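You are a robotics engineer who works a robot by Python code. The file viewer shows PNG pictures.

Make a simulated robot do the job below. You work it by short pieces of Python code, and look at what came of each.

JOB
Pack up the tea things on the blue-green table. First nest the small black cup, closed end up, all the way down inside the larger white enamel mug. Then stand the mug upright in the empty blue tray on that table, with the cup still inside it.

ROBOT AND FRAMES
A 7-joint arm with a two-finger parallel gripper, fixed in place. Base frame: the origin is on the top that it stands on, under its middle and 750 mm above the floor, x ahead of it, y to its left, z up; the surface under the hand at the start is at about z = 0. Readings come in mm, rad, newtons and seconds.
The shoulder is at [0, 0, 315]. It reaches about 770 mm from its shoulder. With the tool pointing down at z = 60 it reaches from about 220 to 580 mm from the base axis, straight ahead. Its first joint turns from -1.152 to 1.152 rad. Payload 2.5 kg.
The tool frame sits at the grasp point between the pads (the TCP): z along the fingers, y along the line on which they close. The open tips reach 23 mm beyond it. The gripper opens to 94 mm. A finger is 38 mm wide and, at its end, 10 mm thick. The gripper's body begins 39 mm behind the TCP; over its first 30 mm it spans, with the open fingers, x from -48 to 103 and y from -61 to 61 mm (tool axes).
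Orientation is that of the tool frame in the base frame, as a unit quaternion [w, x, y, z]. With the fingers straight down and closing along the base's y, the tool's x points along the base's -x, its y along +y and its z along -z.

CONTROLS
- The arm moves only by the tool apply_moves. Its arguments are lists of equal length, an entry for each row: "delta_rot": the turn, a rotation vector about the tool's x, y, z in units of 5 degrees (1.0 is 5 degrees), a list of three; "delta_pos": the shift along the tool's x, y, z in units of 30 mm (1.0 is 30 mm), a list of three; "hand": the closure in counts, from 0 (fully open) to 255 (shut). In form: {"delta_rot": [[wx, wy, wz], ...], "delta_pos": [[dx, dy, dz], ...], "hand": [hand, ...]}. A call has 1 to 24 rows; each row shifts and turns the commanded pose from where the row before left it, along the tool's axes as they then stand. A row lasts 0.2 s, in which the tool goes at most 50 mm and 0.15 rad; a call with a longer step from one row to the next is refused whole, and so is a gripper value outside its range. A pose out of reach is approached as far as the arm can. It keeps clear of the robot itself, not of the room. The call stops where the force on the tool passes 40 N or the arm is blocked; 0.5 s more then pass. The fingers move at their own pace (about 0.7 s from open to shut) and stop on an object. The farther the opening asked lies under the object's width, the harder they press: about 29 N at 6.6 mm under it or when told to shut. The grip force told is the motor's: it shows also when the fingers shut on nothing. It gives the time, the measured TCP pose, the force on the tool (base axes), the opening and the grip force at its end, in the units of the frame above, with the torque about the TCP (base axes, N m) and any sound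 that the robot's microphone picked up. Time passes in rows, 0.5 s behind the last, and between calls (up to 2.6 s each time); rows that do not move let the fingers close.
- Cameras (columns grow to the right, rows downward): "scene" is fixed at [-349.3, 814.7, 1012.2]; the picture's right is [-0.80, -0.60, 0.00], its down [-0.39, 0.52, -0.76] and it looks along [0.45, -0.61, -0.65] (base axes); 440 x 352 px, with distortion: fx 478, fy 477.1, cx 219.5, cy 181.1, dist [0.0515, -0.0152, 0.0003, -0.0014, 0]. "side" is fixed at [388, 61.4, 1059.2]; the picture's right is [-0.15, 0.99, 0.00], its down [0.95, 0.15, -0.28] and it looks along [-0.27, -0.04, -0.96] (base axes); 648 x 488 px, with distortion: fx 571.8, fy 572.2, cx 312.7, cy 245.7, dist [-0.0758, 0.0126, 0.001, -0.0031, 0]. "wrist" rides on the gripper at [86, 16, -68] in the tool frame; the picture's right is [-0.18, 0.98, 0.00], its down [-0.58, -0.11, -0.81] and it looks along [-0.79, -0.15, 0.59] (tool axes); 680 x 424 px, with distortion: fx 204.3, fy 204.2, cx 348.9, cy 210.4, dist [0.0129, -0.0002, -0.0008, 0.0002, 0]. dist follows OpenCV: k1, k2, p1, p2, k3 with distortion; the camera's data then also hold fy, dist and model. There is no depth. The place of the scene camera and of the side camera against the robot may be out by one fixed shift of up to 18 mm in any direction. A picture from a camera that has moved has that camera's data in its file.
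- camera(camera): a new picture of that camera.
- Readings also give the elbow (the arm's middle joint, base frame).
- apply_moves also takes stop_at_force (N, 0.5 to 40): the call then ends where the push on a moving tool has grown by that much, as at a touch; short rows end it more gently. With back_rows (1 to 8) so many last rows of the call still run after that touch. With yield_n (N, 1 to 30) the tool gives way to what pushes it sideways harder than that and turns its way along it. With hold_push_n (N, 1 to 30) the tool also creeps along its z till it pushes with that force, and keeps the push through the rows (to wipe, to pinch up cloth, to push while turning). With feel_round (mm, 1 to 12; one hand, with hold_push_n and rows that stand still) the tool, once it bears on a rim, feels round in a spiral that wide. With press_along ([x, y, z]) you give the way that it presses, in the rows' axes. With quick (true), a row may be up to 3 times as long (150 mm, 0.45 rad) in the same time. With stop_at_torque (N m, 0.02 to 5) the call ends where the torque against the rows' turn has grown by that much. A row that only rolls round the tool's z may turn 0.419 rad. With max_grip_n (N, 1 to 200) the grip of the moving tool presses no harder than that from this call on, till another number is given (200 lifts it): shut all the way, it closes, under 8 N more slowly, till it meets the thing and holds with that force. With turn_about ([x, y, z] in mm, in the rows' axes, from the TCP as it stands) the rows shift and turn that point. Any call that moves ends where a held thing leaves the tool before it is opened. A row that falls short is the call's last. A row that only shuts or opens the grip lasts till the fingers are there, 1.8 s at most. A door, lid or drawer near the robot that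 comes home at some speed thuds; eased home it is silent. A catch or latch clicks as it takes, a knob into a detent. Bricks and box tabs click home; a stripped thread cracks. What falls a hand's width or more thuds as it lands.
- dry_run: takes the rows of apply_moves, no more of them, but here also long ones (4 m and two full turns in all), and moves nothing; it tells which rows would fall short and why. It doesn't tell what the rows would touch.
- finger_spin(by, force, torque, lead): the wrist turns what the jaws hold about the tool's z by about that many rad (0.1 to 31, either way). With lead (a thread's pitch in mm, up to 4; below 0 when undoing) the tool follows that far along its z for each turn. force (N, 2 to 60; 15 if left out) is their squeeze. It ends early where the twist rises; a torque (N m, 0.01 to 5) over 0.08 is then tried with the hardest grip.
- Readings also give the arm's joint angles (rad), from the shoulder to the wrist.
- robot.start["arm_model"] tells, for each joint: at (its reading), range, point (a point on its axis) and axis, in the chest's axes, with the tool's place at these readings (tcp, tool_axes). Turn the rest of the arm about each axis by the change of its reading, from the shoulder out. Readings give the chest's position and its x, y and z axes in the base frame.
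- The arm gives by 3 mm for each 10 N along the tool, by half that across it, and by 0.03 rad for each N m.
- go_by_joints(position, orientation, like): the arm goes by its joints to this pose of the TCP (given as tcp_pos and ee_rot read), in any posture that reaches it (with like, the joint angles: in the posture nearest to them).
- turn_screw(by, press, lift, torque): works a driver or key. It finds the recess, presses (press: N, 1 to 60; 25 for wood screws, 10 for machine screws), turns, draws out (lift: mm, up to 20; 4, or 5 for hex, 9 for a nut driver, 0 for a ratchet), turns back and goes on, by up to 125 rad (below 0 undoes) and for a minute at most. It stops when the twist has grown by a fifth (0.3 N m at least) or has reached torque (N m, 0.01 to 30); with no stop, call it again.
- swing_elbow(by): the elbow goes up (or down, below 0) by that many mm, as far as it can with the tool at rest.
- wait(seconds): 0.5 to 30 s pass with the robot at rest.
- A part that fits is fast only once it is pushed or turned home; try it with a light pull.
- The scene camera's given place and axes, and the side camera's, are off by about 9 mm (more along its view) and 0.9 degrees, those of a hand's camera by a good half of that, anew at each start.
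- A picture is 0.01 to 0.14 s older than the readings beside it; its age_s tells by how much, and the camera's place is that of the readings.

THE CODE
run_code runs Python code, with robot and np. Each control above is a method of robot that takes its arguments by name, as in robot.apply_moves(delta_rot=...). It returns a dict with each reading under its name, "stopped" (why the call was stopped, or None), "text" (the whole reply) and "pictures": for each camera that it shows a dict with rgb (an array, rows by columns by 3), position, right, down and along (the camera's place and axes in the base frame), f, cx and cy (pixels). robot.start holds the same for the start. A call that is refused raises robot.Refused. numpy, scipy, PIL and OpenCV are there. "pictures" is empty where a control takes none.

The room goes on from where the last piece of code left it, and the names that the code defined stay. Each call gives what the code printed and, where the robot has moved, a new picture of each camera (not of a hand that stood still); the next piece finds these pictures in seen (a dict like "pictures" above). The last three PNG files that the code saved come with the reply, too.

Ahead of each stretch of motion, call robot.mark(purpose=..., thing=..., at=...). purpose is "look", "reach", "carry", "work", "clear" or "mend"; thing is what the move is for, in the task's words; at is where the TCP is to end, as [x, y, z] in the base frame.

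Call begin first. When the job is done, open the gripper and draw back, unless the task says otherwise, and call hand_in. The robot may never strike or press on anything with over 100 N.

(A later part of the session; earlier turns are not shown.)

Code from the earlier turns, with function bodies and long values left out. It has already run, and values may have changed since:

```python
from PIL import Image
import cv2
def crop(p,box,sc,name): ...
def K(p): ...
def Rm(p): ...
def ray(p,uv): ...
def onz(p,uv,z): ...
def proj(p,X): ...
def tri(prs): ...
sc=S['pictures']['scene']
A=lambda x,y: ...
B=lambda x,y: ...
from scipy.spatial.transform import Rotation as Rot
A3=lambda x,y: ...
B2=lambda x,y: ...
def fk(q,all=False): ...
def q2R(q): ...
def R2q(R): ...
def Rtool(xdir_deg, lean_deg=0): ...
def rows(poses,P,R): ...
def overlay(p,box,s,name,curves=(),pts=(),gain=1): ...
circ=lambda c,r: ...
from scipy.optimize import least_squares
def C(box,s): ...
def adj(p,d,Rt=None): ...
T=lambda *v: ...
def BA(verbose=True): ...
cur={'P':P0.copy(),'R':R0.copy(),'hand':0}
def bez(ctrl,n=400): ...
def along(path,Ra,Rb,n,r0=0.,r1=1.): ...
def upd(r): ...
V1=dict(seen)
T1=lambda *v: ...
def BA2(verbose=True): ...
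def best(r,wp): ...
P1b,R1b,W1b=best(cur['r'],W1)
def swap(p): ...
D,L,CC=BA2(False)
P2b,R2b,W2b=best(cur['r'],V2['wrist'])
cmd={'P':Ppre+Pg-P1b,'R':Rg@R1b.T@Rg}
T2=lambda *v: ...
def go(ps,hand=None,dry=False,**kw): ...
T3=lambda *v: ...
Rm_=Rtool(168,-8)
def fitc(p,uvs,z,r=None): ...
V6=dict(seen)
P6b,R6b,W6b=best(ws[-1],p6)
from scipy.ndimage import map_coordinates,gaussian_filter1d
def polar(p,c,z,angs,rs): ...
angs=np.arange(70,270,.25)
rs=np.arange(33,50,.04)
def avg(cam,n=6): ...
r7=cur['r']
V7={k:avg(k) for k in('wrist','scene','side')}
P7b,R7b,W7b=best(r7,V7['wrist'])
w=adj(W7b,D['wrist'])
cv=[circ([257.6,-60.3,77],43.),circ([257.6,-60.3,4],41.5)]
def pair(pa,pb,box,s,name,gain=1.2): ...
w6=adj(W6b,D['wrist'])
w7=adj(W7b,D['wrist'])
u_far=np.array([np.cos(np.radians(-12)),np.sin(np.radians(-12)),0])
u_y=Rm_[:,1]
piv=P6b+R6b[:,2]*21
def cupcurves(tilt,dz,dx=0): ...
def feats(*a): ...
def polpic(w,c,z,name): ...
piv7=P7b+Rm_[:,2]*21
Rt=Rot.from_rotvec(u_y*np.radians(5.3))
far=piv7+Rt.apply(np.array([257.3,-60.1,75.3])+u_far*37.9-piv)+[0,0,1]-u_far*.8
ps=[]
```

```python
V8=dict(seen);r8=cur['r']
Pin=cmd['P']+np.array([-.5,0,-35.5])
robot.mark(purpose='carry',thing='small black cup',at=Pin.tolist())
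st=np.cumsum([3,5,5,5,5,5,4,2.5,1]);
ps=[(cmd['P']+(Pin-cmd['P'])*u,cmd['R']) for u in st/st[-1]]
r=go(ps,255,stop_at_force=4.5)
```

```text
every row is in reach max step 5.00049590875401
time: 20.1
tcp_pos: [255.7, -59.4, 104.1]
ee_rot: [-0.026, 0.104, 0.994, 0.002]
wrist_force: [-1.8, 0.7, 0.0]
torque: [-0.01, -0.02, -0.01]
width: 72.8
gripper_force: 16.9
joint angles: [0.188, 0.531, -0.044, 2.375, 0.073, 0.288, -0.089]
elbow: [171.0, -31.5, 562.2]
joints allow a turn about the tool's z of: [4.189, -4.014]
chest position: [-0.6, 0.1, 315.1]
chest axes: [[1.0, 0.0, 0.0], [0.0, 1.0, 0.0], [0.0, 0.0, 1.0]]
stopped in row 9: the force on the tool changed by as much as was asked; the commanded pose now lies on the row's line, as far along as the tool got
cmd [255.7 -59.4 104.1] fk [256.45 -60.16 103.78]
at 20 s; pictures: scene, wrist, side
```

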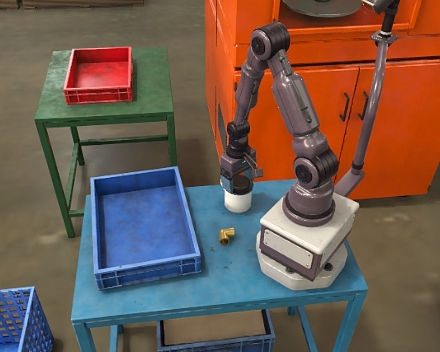

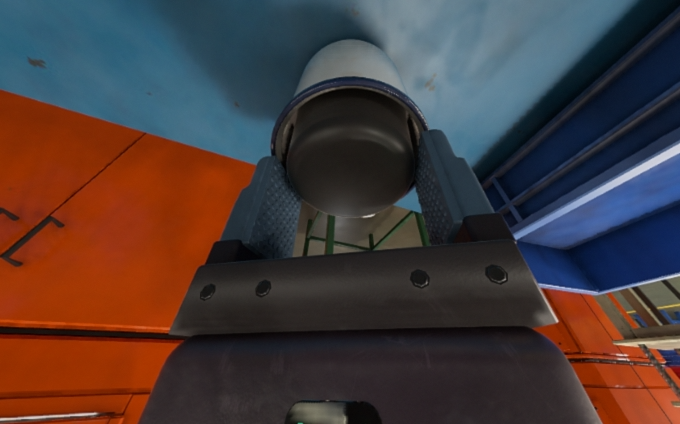

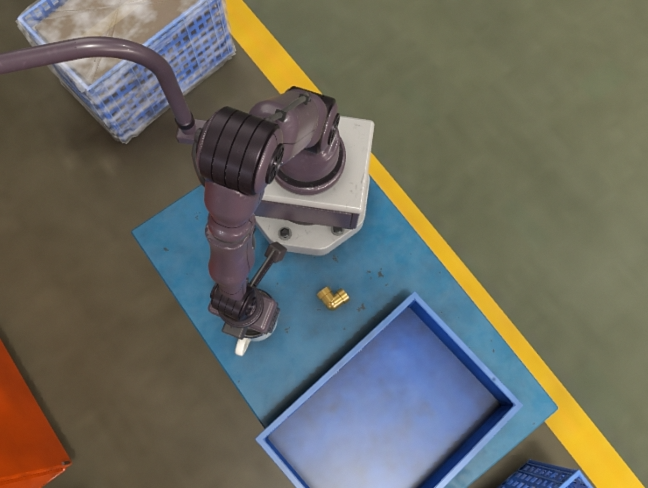

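```python
V9=dict(seen);r9=cur['r']
robot.mark(purpose='clear',thing='small black cup',at=(cmd['P']+[0,0,1]).tolist())
Pq=cmd['P']+[0,0,1.]
r=go([(Pq,cmd['R'])]*3,[255,0,0])
```

```text
every row is in reach max step 1.0
time: 20.9
tcp_pos: [256.3, -60.0, 104.5]
ee_rot: [-0.026, 0.104, 0.994, 0.002]
wrist_force: [0.4, -0.3, 0.0]
mean force: [-0.19, 0.43, 0.4]
torque: [-0.01, 0.0, -0.01]
width: 93.5
gripper_force: 0.1
joint angles: [0.187, 0.527, -0.044, 2.377, 0.073, 0.29, -0.089]
elbow: [169.6, -33.4, 565.4]
joints allow a turn about the tool's z of: [4.189, -4.014]
chest position: [-0.6, 0.1, 315.1]
chest axes: [[1.0, 0.0, 0.0], [0.0, 1.0, 0.0], [0.0, 0.0, 1.0]]
cmd [255.7 -59.4 105.1] fk [256.12 -59.76 104.68]
at 21 s; pictures: scene, wrist, side
```

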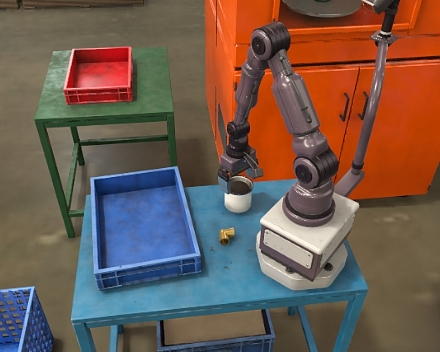

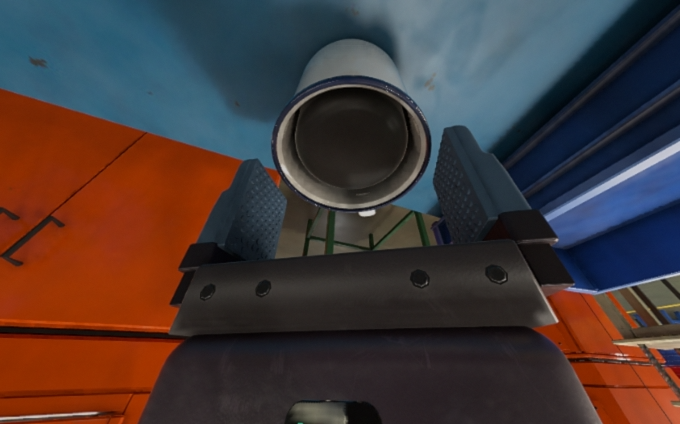

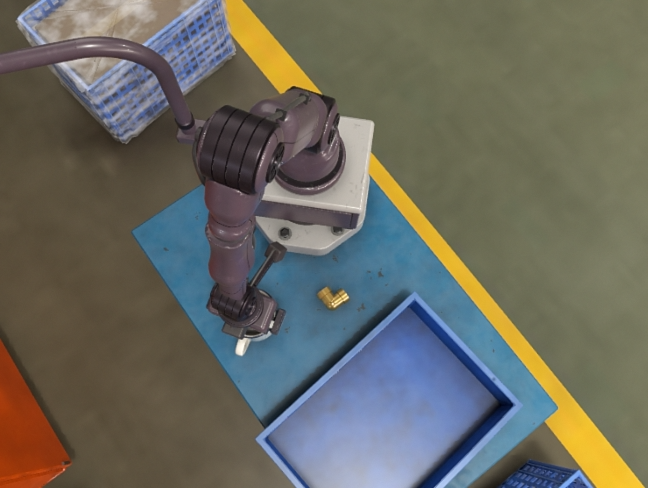

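```python
r10=cur['r'];V10={k:avg(k,4) for k in('wrist','scene','side')}
P10,R10,W10=best(r10,V10['wrist']);w=adj(W10,D['wrist']);print(P10)
T10=lambda *v:P10+R10@np.array(v)
fp=[T10(x,y,23) for x in(-19,0,19) for y in (-47,47)]
mc=np.array([254.8,-59.5])
cv=[circ([*mc,77],44.3),circ([*mc,62],33.6)]
overlay(w,(235,60,470,230),5,'a.png',curves=cv,pts=fp,gain=1.7)
overlay(adj(V10['scene'],D['scene']),(208,150,268,218),12,'c.png',gain=1.3)
```

```text
[256.22 -59.84 104.68]
at 21 s; pictures: a.png, c.png
```

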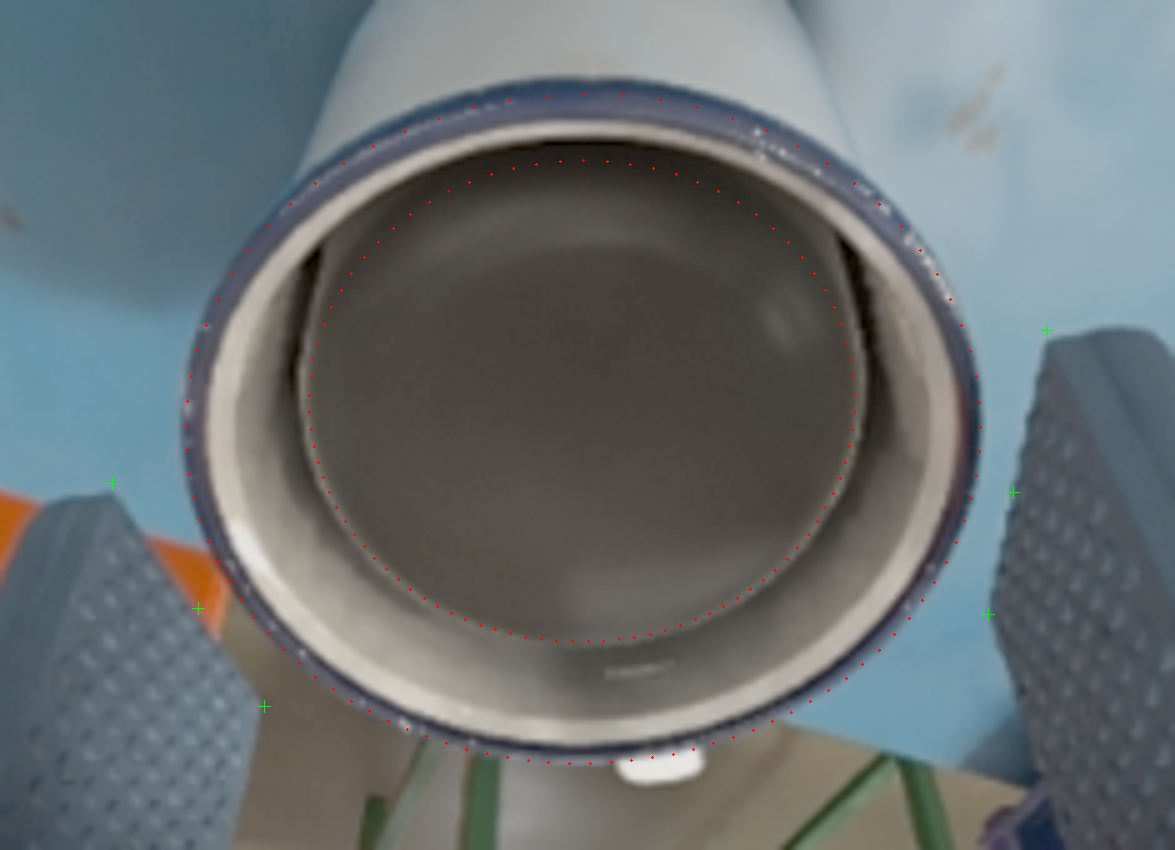

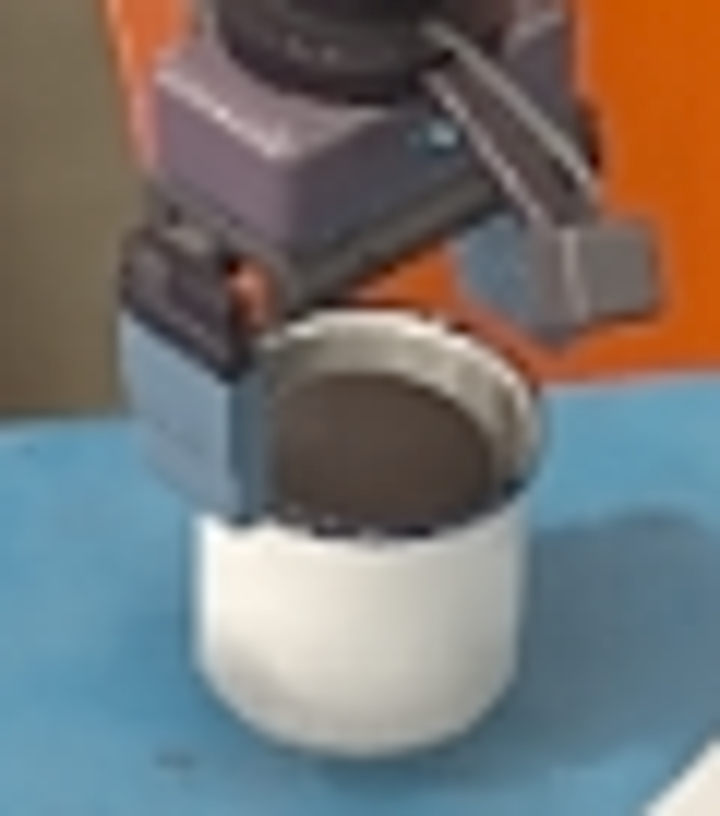

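```python
def edges(p,cen,ax,angs,lo,hi,sign):
    g=p['rgb'].astype(float).mean(2);out=[]
    for a in np.radians(angs):
        s=np.linspace(lo,hi,200);U=np.c_[cen[0]+ax[0]*s*np.cos(a),cen[1]+ax[1]*s*np.sin(a)]
        v=map_coordinates(g,[U[:,1],U[:,0]],order=3);d=np.gradient(gaussian_filter1d(v,4))*sign
        out.append(U[np.argmax(d)])
    return np.array(out)
w2=adj(W2b,D['wrist']);w1_=adj(W1b,D['wrist'])
e2=edges(w2,(350,164),(63,54),list(range(-10,50,8))+list(range(120,200,8)),.92,1.08,1)
e1=edges(w1_,(351.3,119.5),(50.7,51.5),list(range(-10,200,10)),.92,1.08,1)
e10=edges(w,(351.2,138),(56.5,51),list(range(-20,205,10)),.94,1.06,-1)
from scipy.spatial import ConvexHull
def sil(p,c,rs_,fil,H,tilt=(0,0)):
    X=np.vstack([circ([0,0,H-fil+fil*np.sin(a)],rs_-fil+fil*np.cos(a)) for a in np.radians(np.arange(0,91,10))]+[circ([0,0,1],37.7)])
    X=Rot.from_rotvec(np.radians([tilt[0],tilt[1],0])).apply(X)+c
    return ConvexHull(proj(p,X)).equations
dist=lambda eq,U:(U@eq[:,:2].T+eq[:,2]).max(1)
o=least_squares(lambda x:np.r_[dist(sil(w2,[x[0],x[1],0],x[2],6,x[3]),e2),dist(sil(w1_,[x[0],x[1],0],x[2],6,x[3]),e1)],[99.5,170,34,64],loss='soft_l1',diff_step=1e-3);print(o.x,o.fun)
rs_,H=o.x[2:]
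o=least_squares(lambda x:dist(sil(w,x,rs_,6,H),e10),[254,-59.5,5],loss='soft_l1',f_scale=.4,diff_step=1e-3);print(o.x,o.fun)
er=edges(w,(351.3,143.5),(77.5,66),list(range(0,360,12)),.92,1.02,-1)
for z in(76,77,78,79): print(z,fitc(w,er,z))
overlay(w,(285,75,420,205),8,'a.png',gain=1.8,pts=[onz(w,q,60) for q in e10])
overlay(V1['side'],(218,285,285,362),12,'b.png')
```

```text
[100.78 169.97  34.93  60.45] [ 0.36  0.46  0.39  0.79  0.68  0.82  0.97 -3.23  0.22  0.03 -0.03 -0.1
 -0.16 -0.24 -0.66 -0.77 -0.58 -0.8  -0.58 -0.83 -0.52 -0.44 -0.3  -0.14
 -0.03 -3.33 -2.76 -0.75 -0.16  0.46  0.64  0.56  0.52  0.59  0.65  0.46
  0.7   0.48  0.76]
[254.29 -59.34   5.68] [ 0.3  -0.01  0.12  0.14 -0.11 -0.27 -0.19 -0.16 -0.21 -0.21  0.13 -0.09
  0.32  0.52  0.35  0.13 -0.04 -0.2   0.06 -0.13 -0.03 -0.18  0.08]
76 (array([253.83, -59.24,  41.9 ]), np.float64(1.4320057619208342))
77 (array([253.12, -58.95,  41.47]), np.float64(1.4172560173461903))
78 (array([252.4 , -58.67,  41.04]), np.float64(1.4025062730436488))
79 (array([251.69, -58.38,  40.6 ]), np.float64(1.3877565292564498))
at 21 s; pictures: a.png, b.png
```

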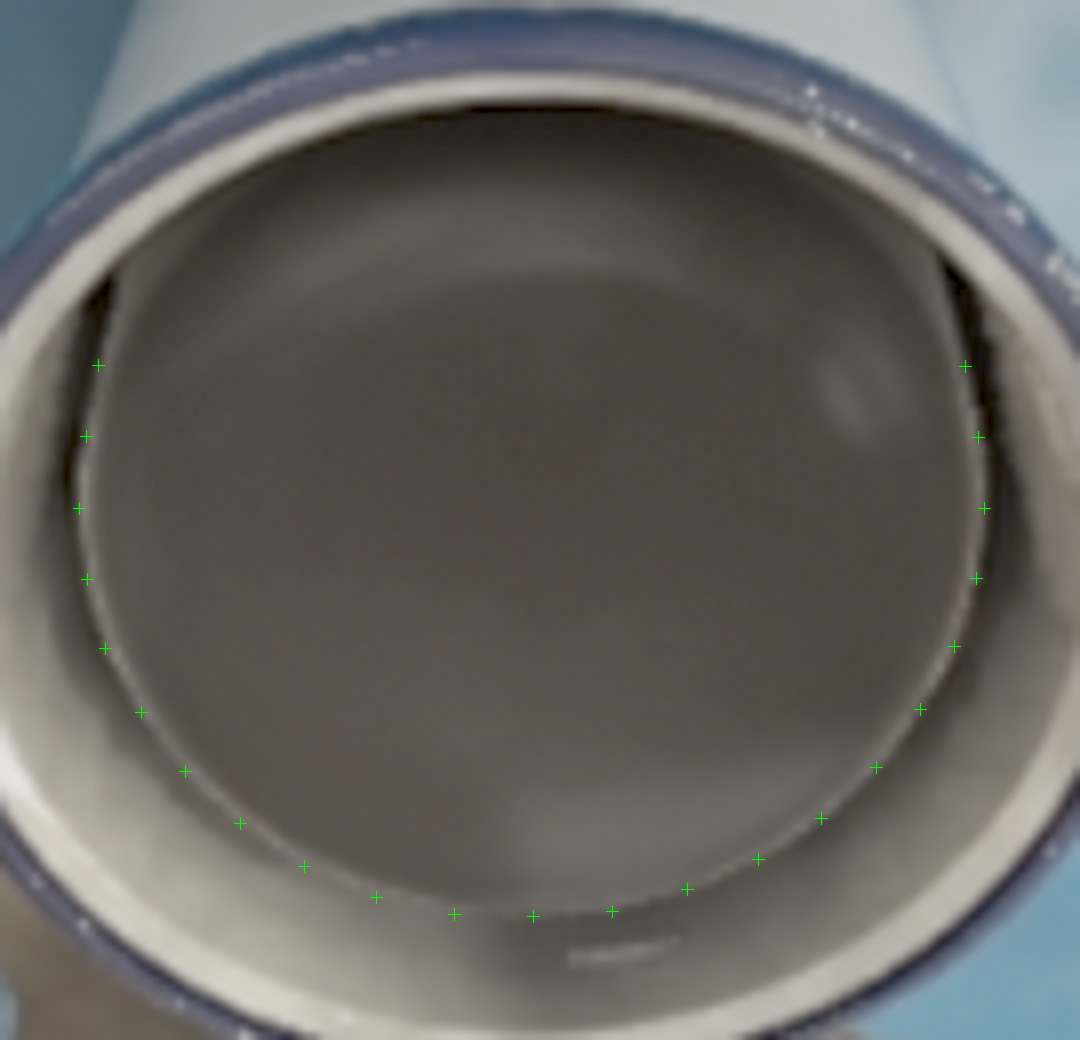

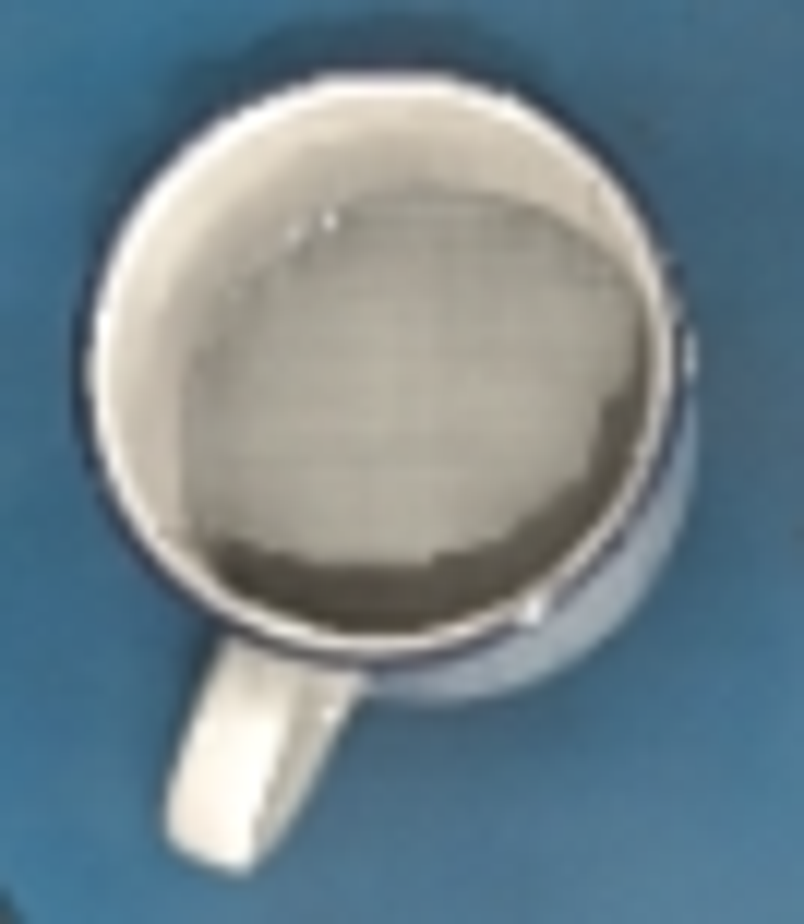

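```python
cmd['P']=P10.copy()
Rv=Rtool(168,0)
Pm=np.array([253.9,-59.15,74.])
robot.mark(purpose='reach',thing='white enamel mug',at=Pm.tolist())
st=np.cumsum([2,4,5,5,5,5,3.2,1.5]);st=st/st[-1]
rv=Rot.from_matrix(cmd['R'].T@Rv).as_rotvec()
ps=[(cmd['P']+(Pm-cmd['P'])*u,cmd['R']@Rot.from_rotvec(rv*u).as_matrix()) for u in st]
r=go(ps,0,stop_at_force=4.5)
if r and not r['stopped']:
    r=go([(cmd['P'],cmd['R'])],255,max_grip_n=28)
```

```text
every row is in reach max step 5.011631305551102
time: 22.7
tcp_pos: [253.7, -59.0, 76.2]
ee_rot: [-0.001, 0.104, 0.995, 0.001]
wrist_force: [0.1, -0.5, -0.6]
torque: [0.04, 0.02, 0.02]
width: 93.5
gripper_force: 0.1
joint angles: [0.22, 0.632, -0.012, 2.395, 0.084, 0.115, -0.105]
elbow: [194.1, -44.1, 541.1]
joints allow a turn about the tool's z of: [4.189, -4.189]
chest position: [-0.6, 0.1, 315.1]
chest axes: [[1.0, 0.0, 0.0], [0.0, 1.0, 0.0], [0.0, 0.0, 1.0]]
cmd [253.9  -59.15  74.  ] fk [253.93 -59.45  74.92]
every row is in reach max step 0.0
time: 23.7
tcp_pos: [253.3, -58.8, 74.2]
ee_rot: [0.001, 0.103, 0.995, -0.001]
wrist_force: [0.6, -0.2, -0.6]
mean force: [0.15, 0.07, 0.14]
torque: [-0.03, 0.03, 0.01]
width: 85.8
gripper_force: 28.9
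joint angles: [0.209, 0.632, -0.019, 2.4, 0.084, 0.106, -0.101]
elbow: [197.1, -40.6, 542.2]
joints allow a turn about the tool's z of: [4.189, -4.189]
chest position: [-0.6, 0.1, 315.1]
chest axes: [[1.0, 0.0, 0.0], [0.0, 1.0, 0.0], [0.0, 0.0, 1.0]]
cmd [253.9  -59.15  74.  ] fk [253.23 -59.01  74.64]
at 24 s; pictures: scene, wrist, side
```

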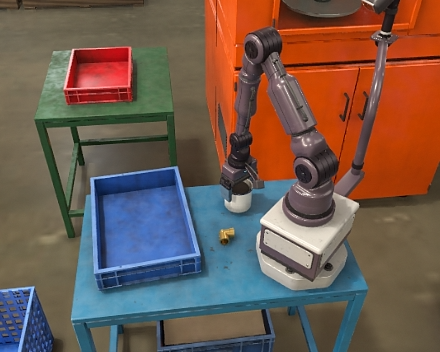

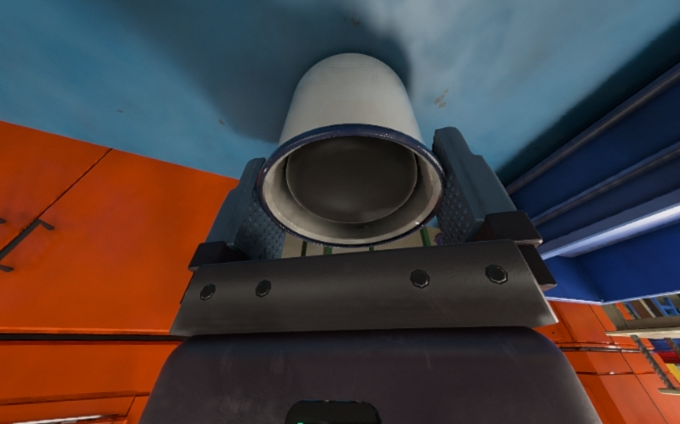

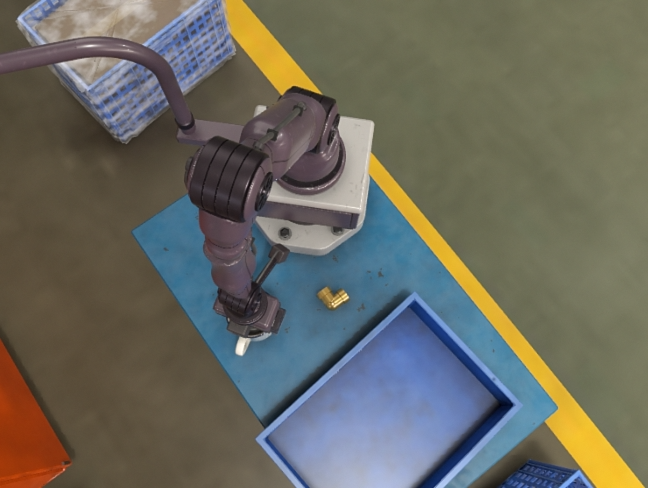

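```python
V11=dict(seen)
Pt=np.array([395.,197.,95.]);Rt_=Rtool(185,0)
path=bez([cmd['P'],[254,-59,215],[310,40,225],[395,197,265],Pt])
ps=along(path,cmd['R'],Rt_,24,.15,.85)
n=np.array([-.632,-.775])
chk=[(round(float(n@(p[:2]-[173.5,217]))),round(p[2]-74)) for p,_ in ps];print(chk)
assert all(z>98 for d,z in chk if -70<d<85)
robot.mark(purpose='carry',thing='white enamel mug with the cup inside',at=[395,197,78])
r=go(ps,255)
```

```text
[(163, 2), (163, 8), (163, 17), (161, 30), (158, 46), (151, 64), (140, 83), (124, 101), (103, 116), (79, 129), (52, 137), (23, 142), (-5, 143), (-33, 140), (-60, 132), (-82, 120), (-100, 103), (-112, 85), (-119, 67), (-122, 51), (-124, 38), (-124, 29), (-124, 23), (-124, 21)]
every row is in reach max step 29.225119608009916
time: 29.0
tcp_pos: [395.4, 197.6, 97.7]
ee_rot: [0.005, -0.042, 0.999, 0.001]
wrist_force: [0.4, -0.7, -1.6]
torque: [-0.04, 0.01, -0.01]
width: 85.8
gripper_force: 28.8
joint angles: [-0.422, 0.841, 0.058, 1.677, -0.079, 0.62, 0.438]
elbow: [219.9, 100.0, 496.0]
joints allow a turn about the tool's z of: [3.316, -4.189]
chest position: [-0.6, 0.1, 315.1]
chest axes: [[1.0, 0.0, 0.0], [0.0, 1.0, 0.0], [0.0, 0.0, 1.0]]
cmd [395. 197.  95.] fk [393.7  197.15  96.42]
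at 29 s; pictures: scene, wrist, side
```

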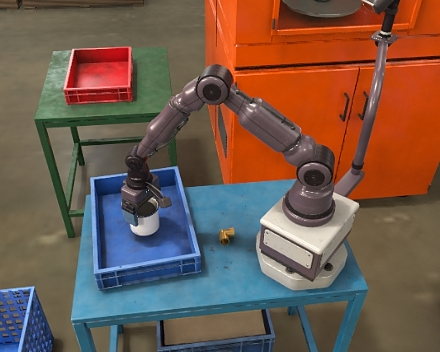

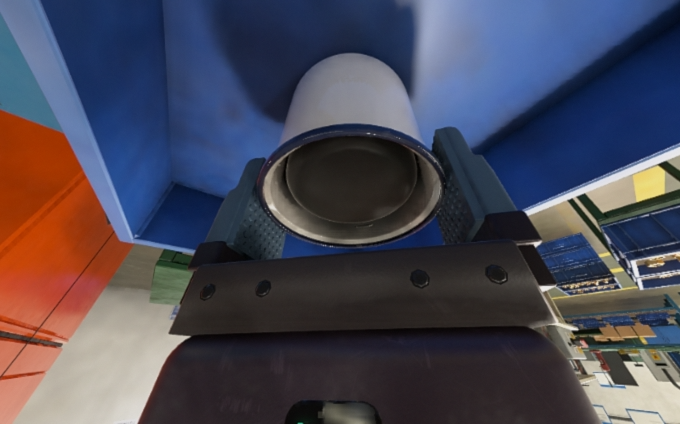

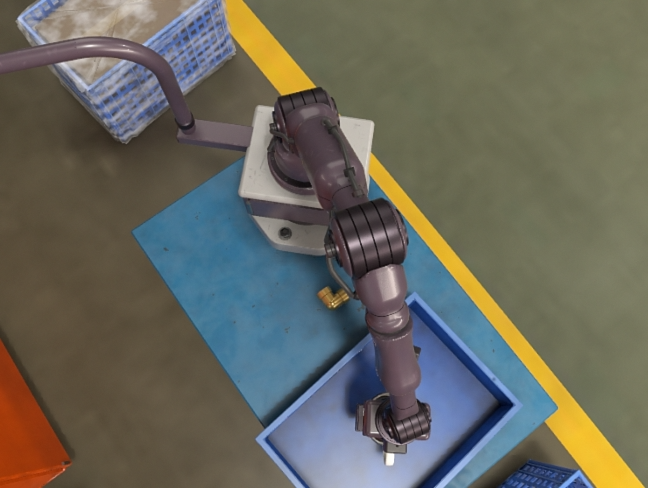

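```python
st=np.cumsum([3,4,4,3,2,2,2,2,2])
ps=[(cmd['P']-[0,0,d],cmd['R']) for d in st]
r=go(ps,255,stop_at_force=3.5)
```

```text
every row is in reach max step 4.0
time: 30.8
tcp_pos: [393.7, 196.1, 81.4]
ee_rot: [0.005, -0.042, 0.999, 0.001]
wrist_force: [-0.1, 0.1, -1.4]
torque: [0.01, -0.02, -0.05]
width: 85.8
gripper_force: 29.0
joint angles: [-0.422, 0.881, 0.054, 1.665, -0.08, 0.59, 0.438]
elbow: [227.2, 105.7, 483.9]
joints allow a turn about the tool's z of: [3.316, -4.189]
chest position: [-0.6, 0.1, 315.1]
chest axes: [[1.0, 0.0, 0.0], [0.0, 1.0, 0.0], [0.0, 0.0, 1.0]]
stopped in row 6: the force on the tool changed by as much as was asked; the commanded pose now lies on the row's line, as far along as the tool got
cmd [393.7 196.1  81.4] fk [395.09 196.31  81.13]
at 31 s; pictures: scene, wrist, side
```

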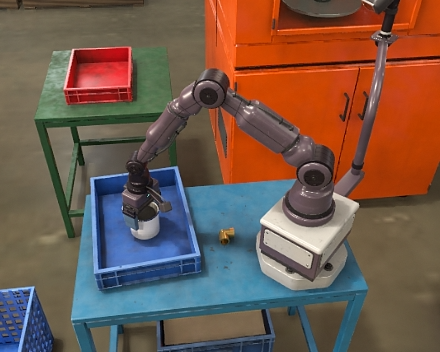

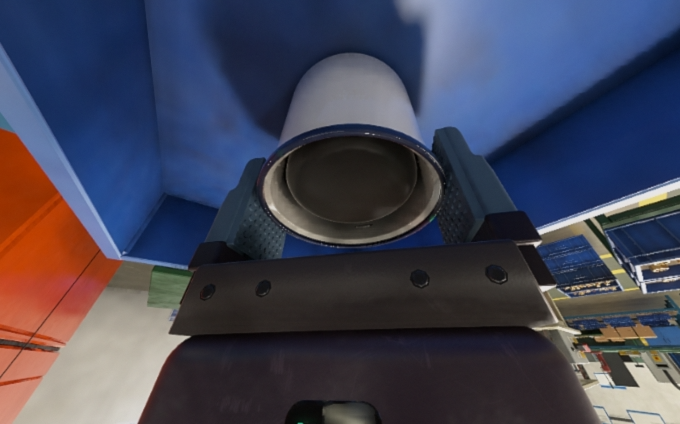

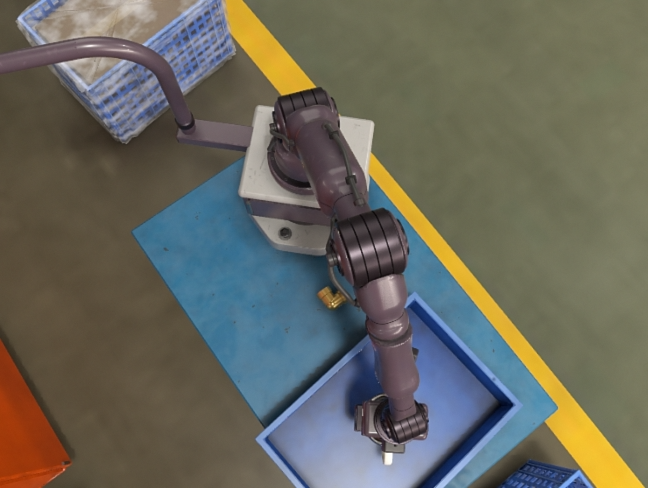

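```python
Pe=cmd['P']+[0,0,150]
robot.mark(purpose='clear',thing='white enamel mug',at=Pe.tolist())
Pq=cmd['P']-[0,0,.7]
r=go([(Pq,cmd['R'])]*3,[255,0,0])
assert r['width']>92
st=np.cumsum([3,6,8,10,13,18,24,26,22,14,6])
r=go([(Pq+[0,0,d],cmd['R']) for d in st],0)
```

```text
every row is in reach max step 0.7000000000000028
time: 31.6
tcp_pos: [395.4, 197.1, 80.8]
ee_rot: [0.005, -0.042, 0.999, 0.001]
wrist_force: [-0.1, 0.3, 0.5]
mean force: [-0.34, -0.19, -0.45]
torque: [-0.02, 0.01, 0.01]
width: 94.1
gripper_force: 0.1
joint angles: [-0.422, 0.883, 0.054, 1.665, -0.08, 0.588, 0.438]
elbow: [224.5, 106.1, 480.5]
joints allow a turn about the tool's z of: [3.316, -4.189]
chest position: [-0.6, 0.1, 315.1]
chest axes: [[1.0, 0.0, 0.0], [0.0, 1.0, 0.0], [0.0, 0.0, 1.0]]
cmd [393.7 196.1  80.7] fk [394.96 196.29  80.25]
every row is in reach max step 25.999999999999996
time: 34.1
tcp_pos: [396.1, 196.8, 230.7]
ee_rot: [0.005, -0.041, 0.999, 0.001]
wrist_force: [-0.1, 0.2, 0.7]
torque: [0.0, 0.0, 0.0]
width: 94.1
gripper_force: 0.1
joint angles: [-0.407, 0.557, 0.075, 1.641, -0.052, 0.937, 0.417]
elbow: [164.6, 70.9, 553.9]
joints allow a turn about the tool's z of: [3.142, -4.014]
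chest position: [-0.6, 0.1, 315.1]
chest axes: [[1.0, 0.0, 0.0], [0.0, 1.0, 0.0], [0.0, 0.0, 1.0]]
cmd [393.7 196.1 230.7] fk [395.82 197.08 230.72]
at 34 s; pictures: scene, wrist, side
```

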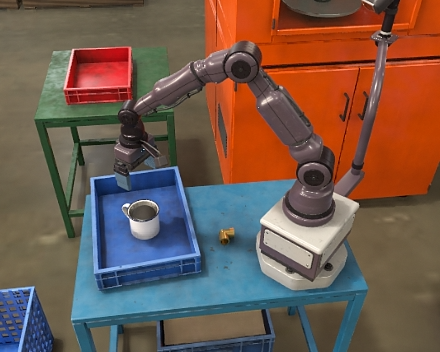

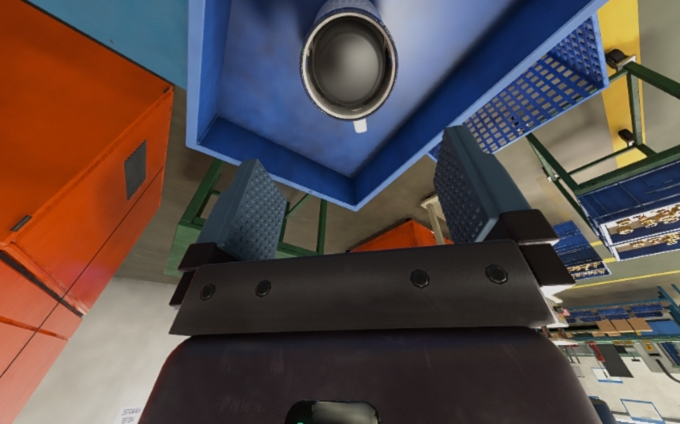

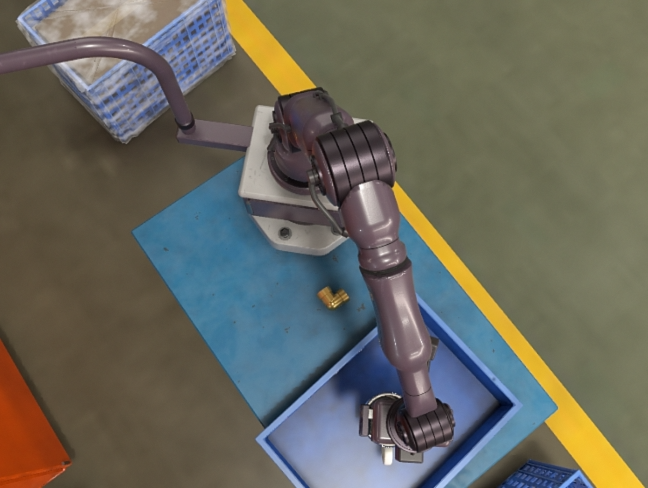

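```python
pair(sc,seen['scene'],(80,155,265,300),4,'a.png')
overlay(seen['wrist'],(280,0,420,145),6,'b.png',gain=1.3)
```

```text
at 34 s; pictures: a.png, b.png
```

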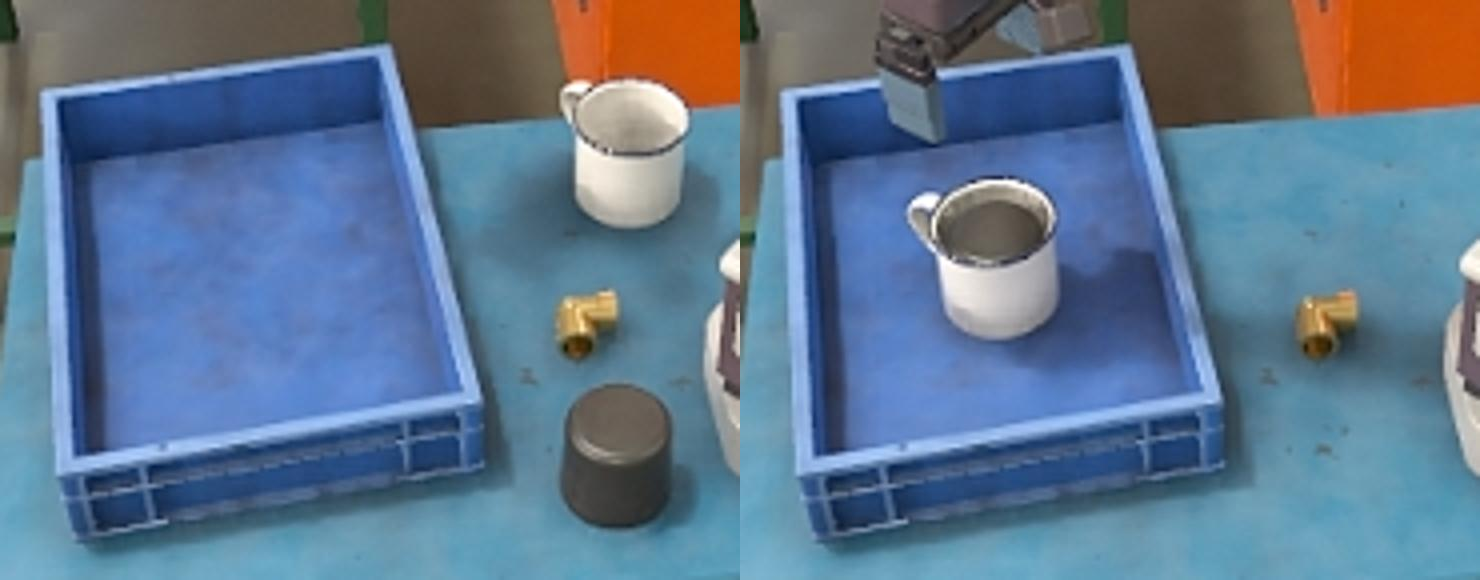

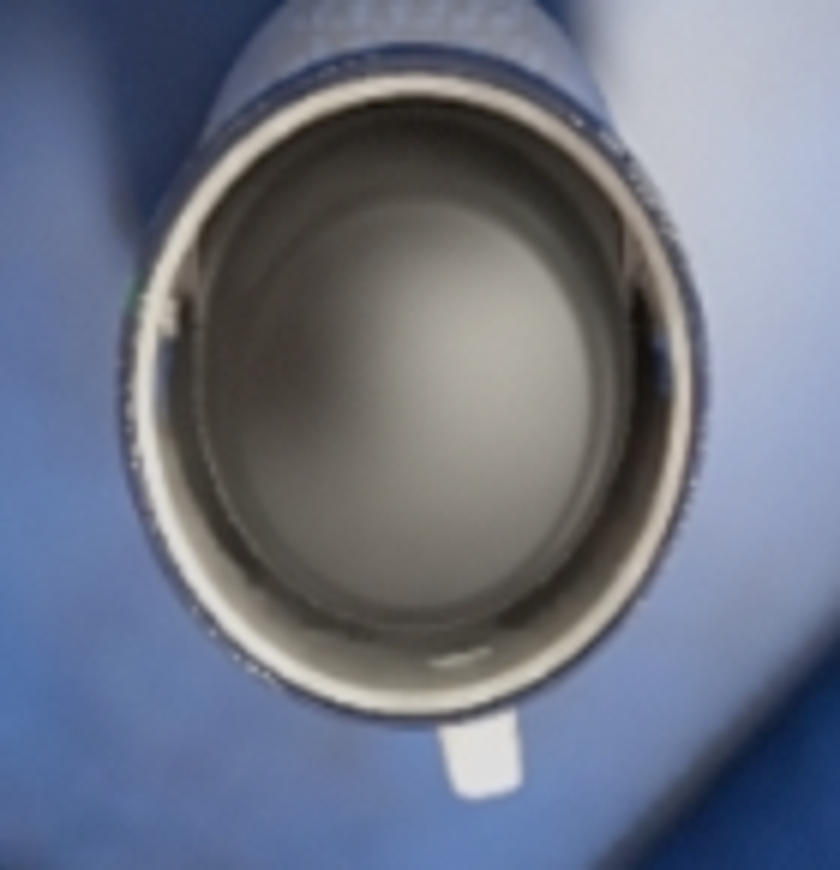

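Request:
hand_in()

```text
Handed in.
```

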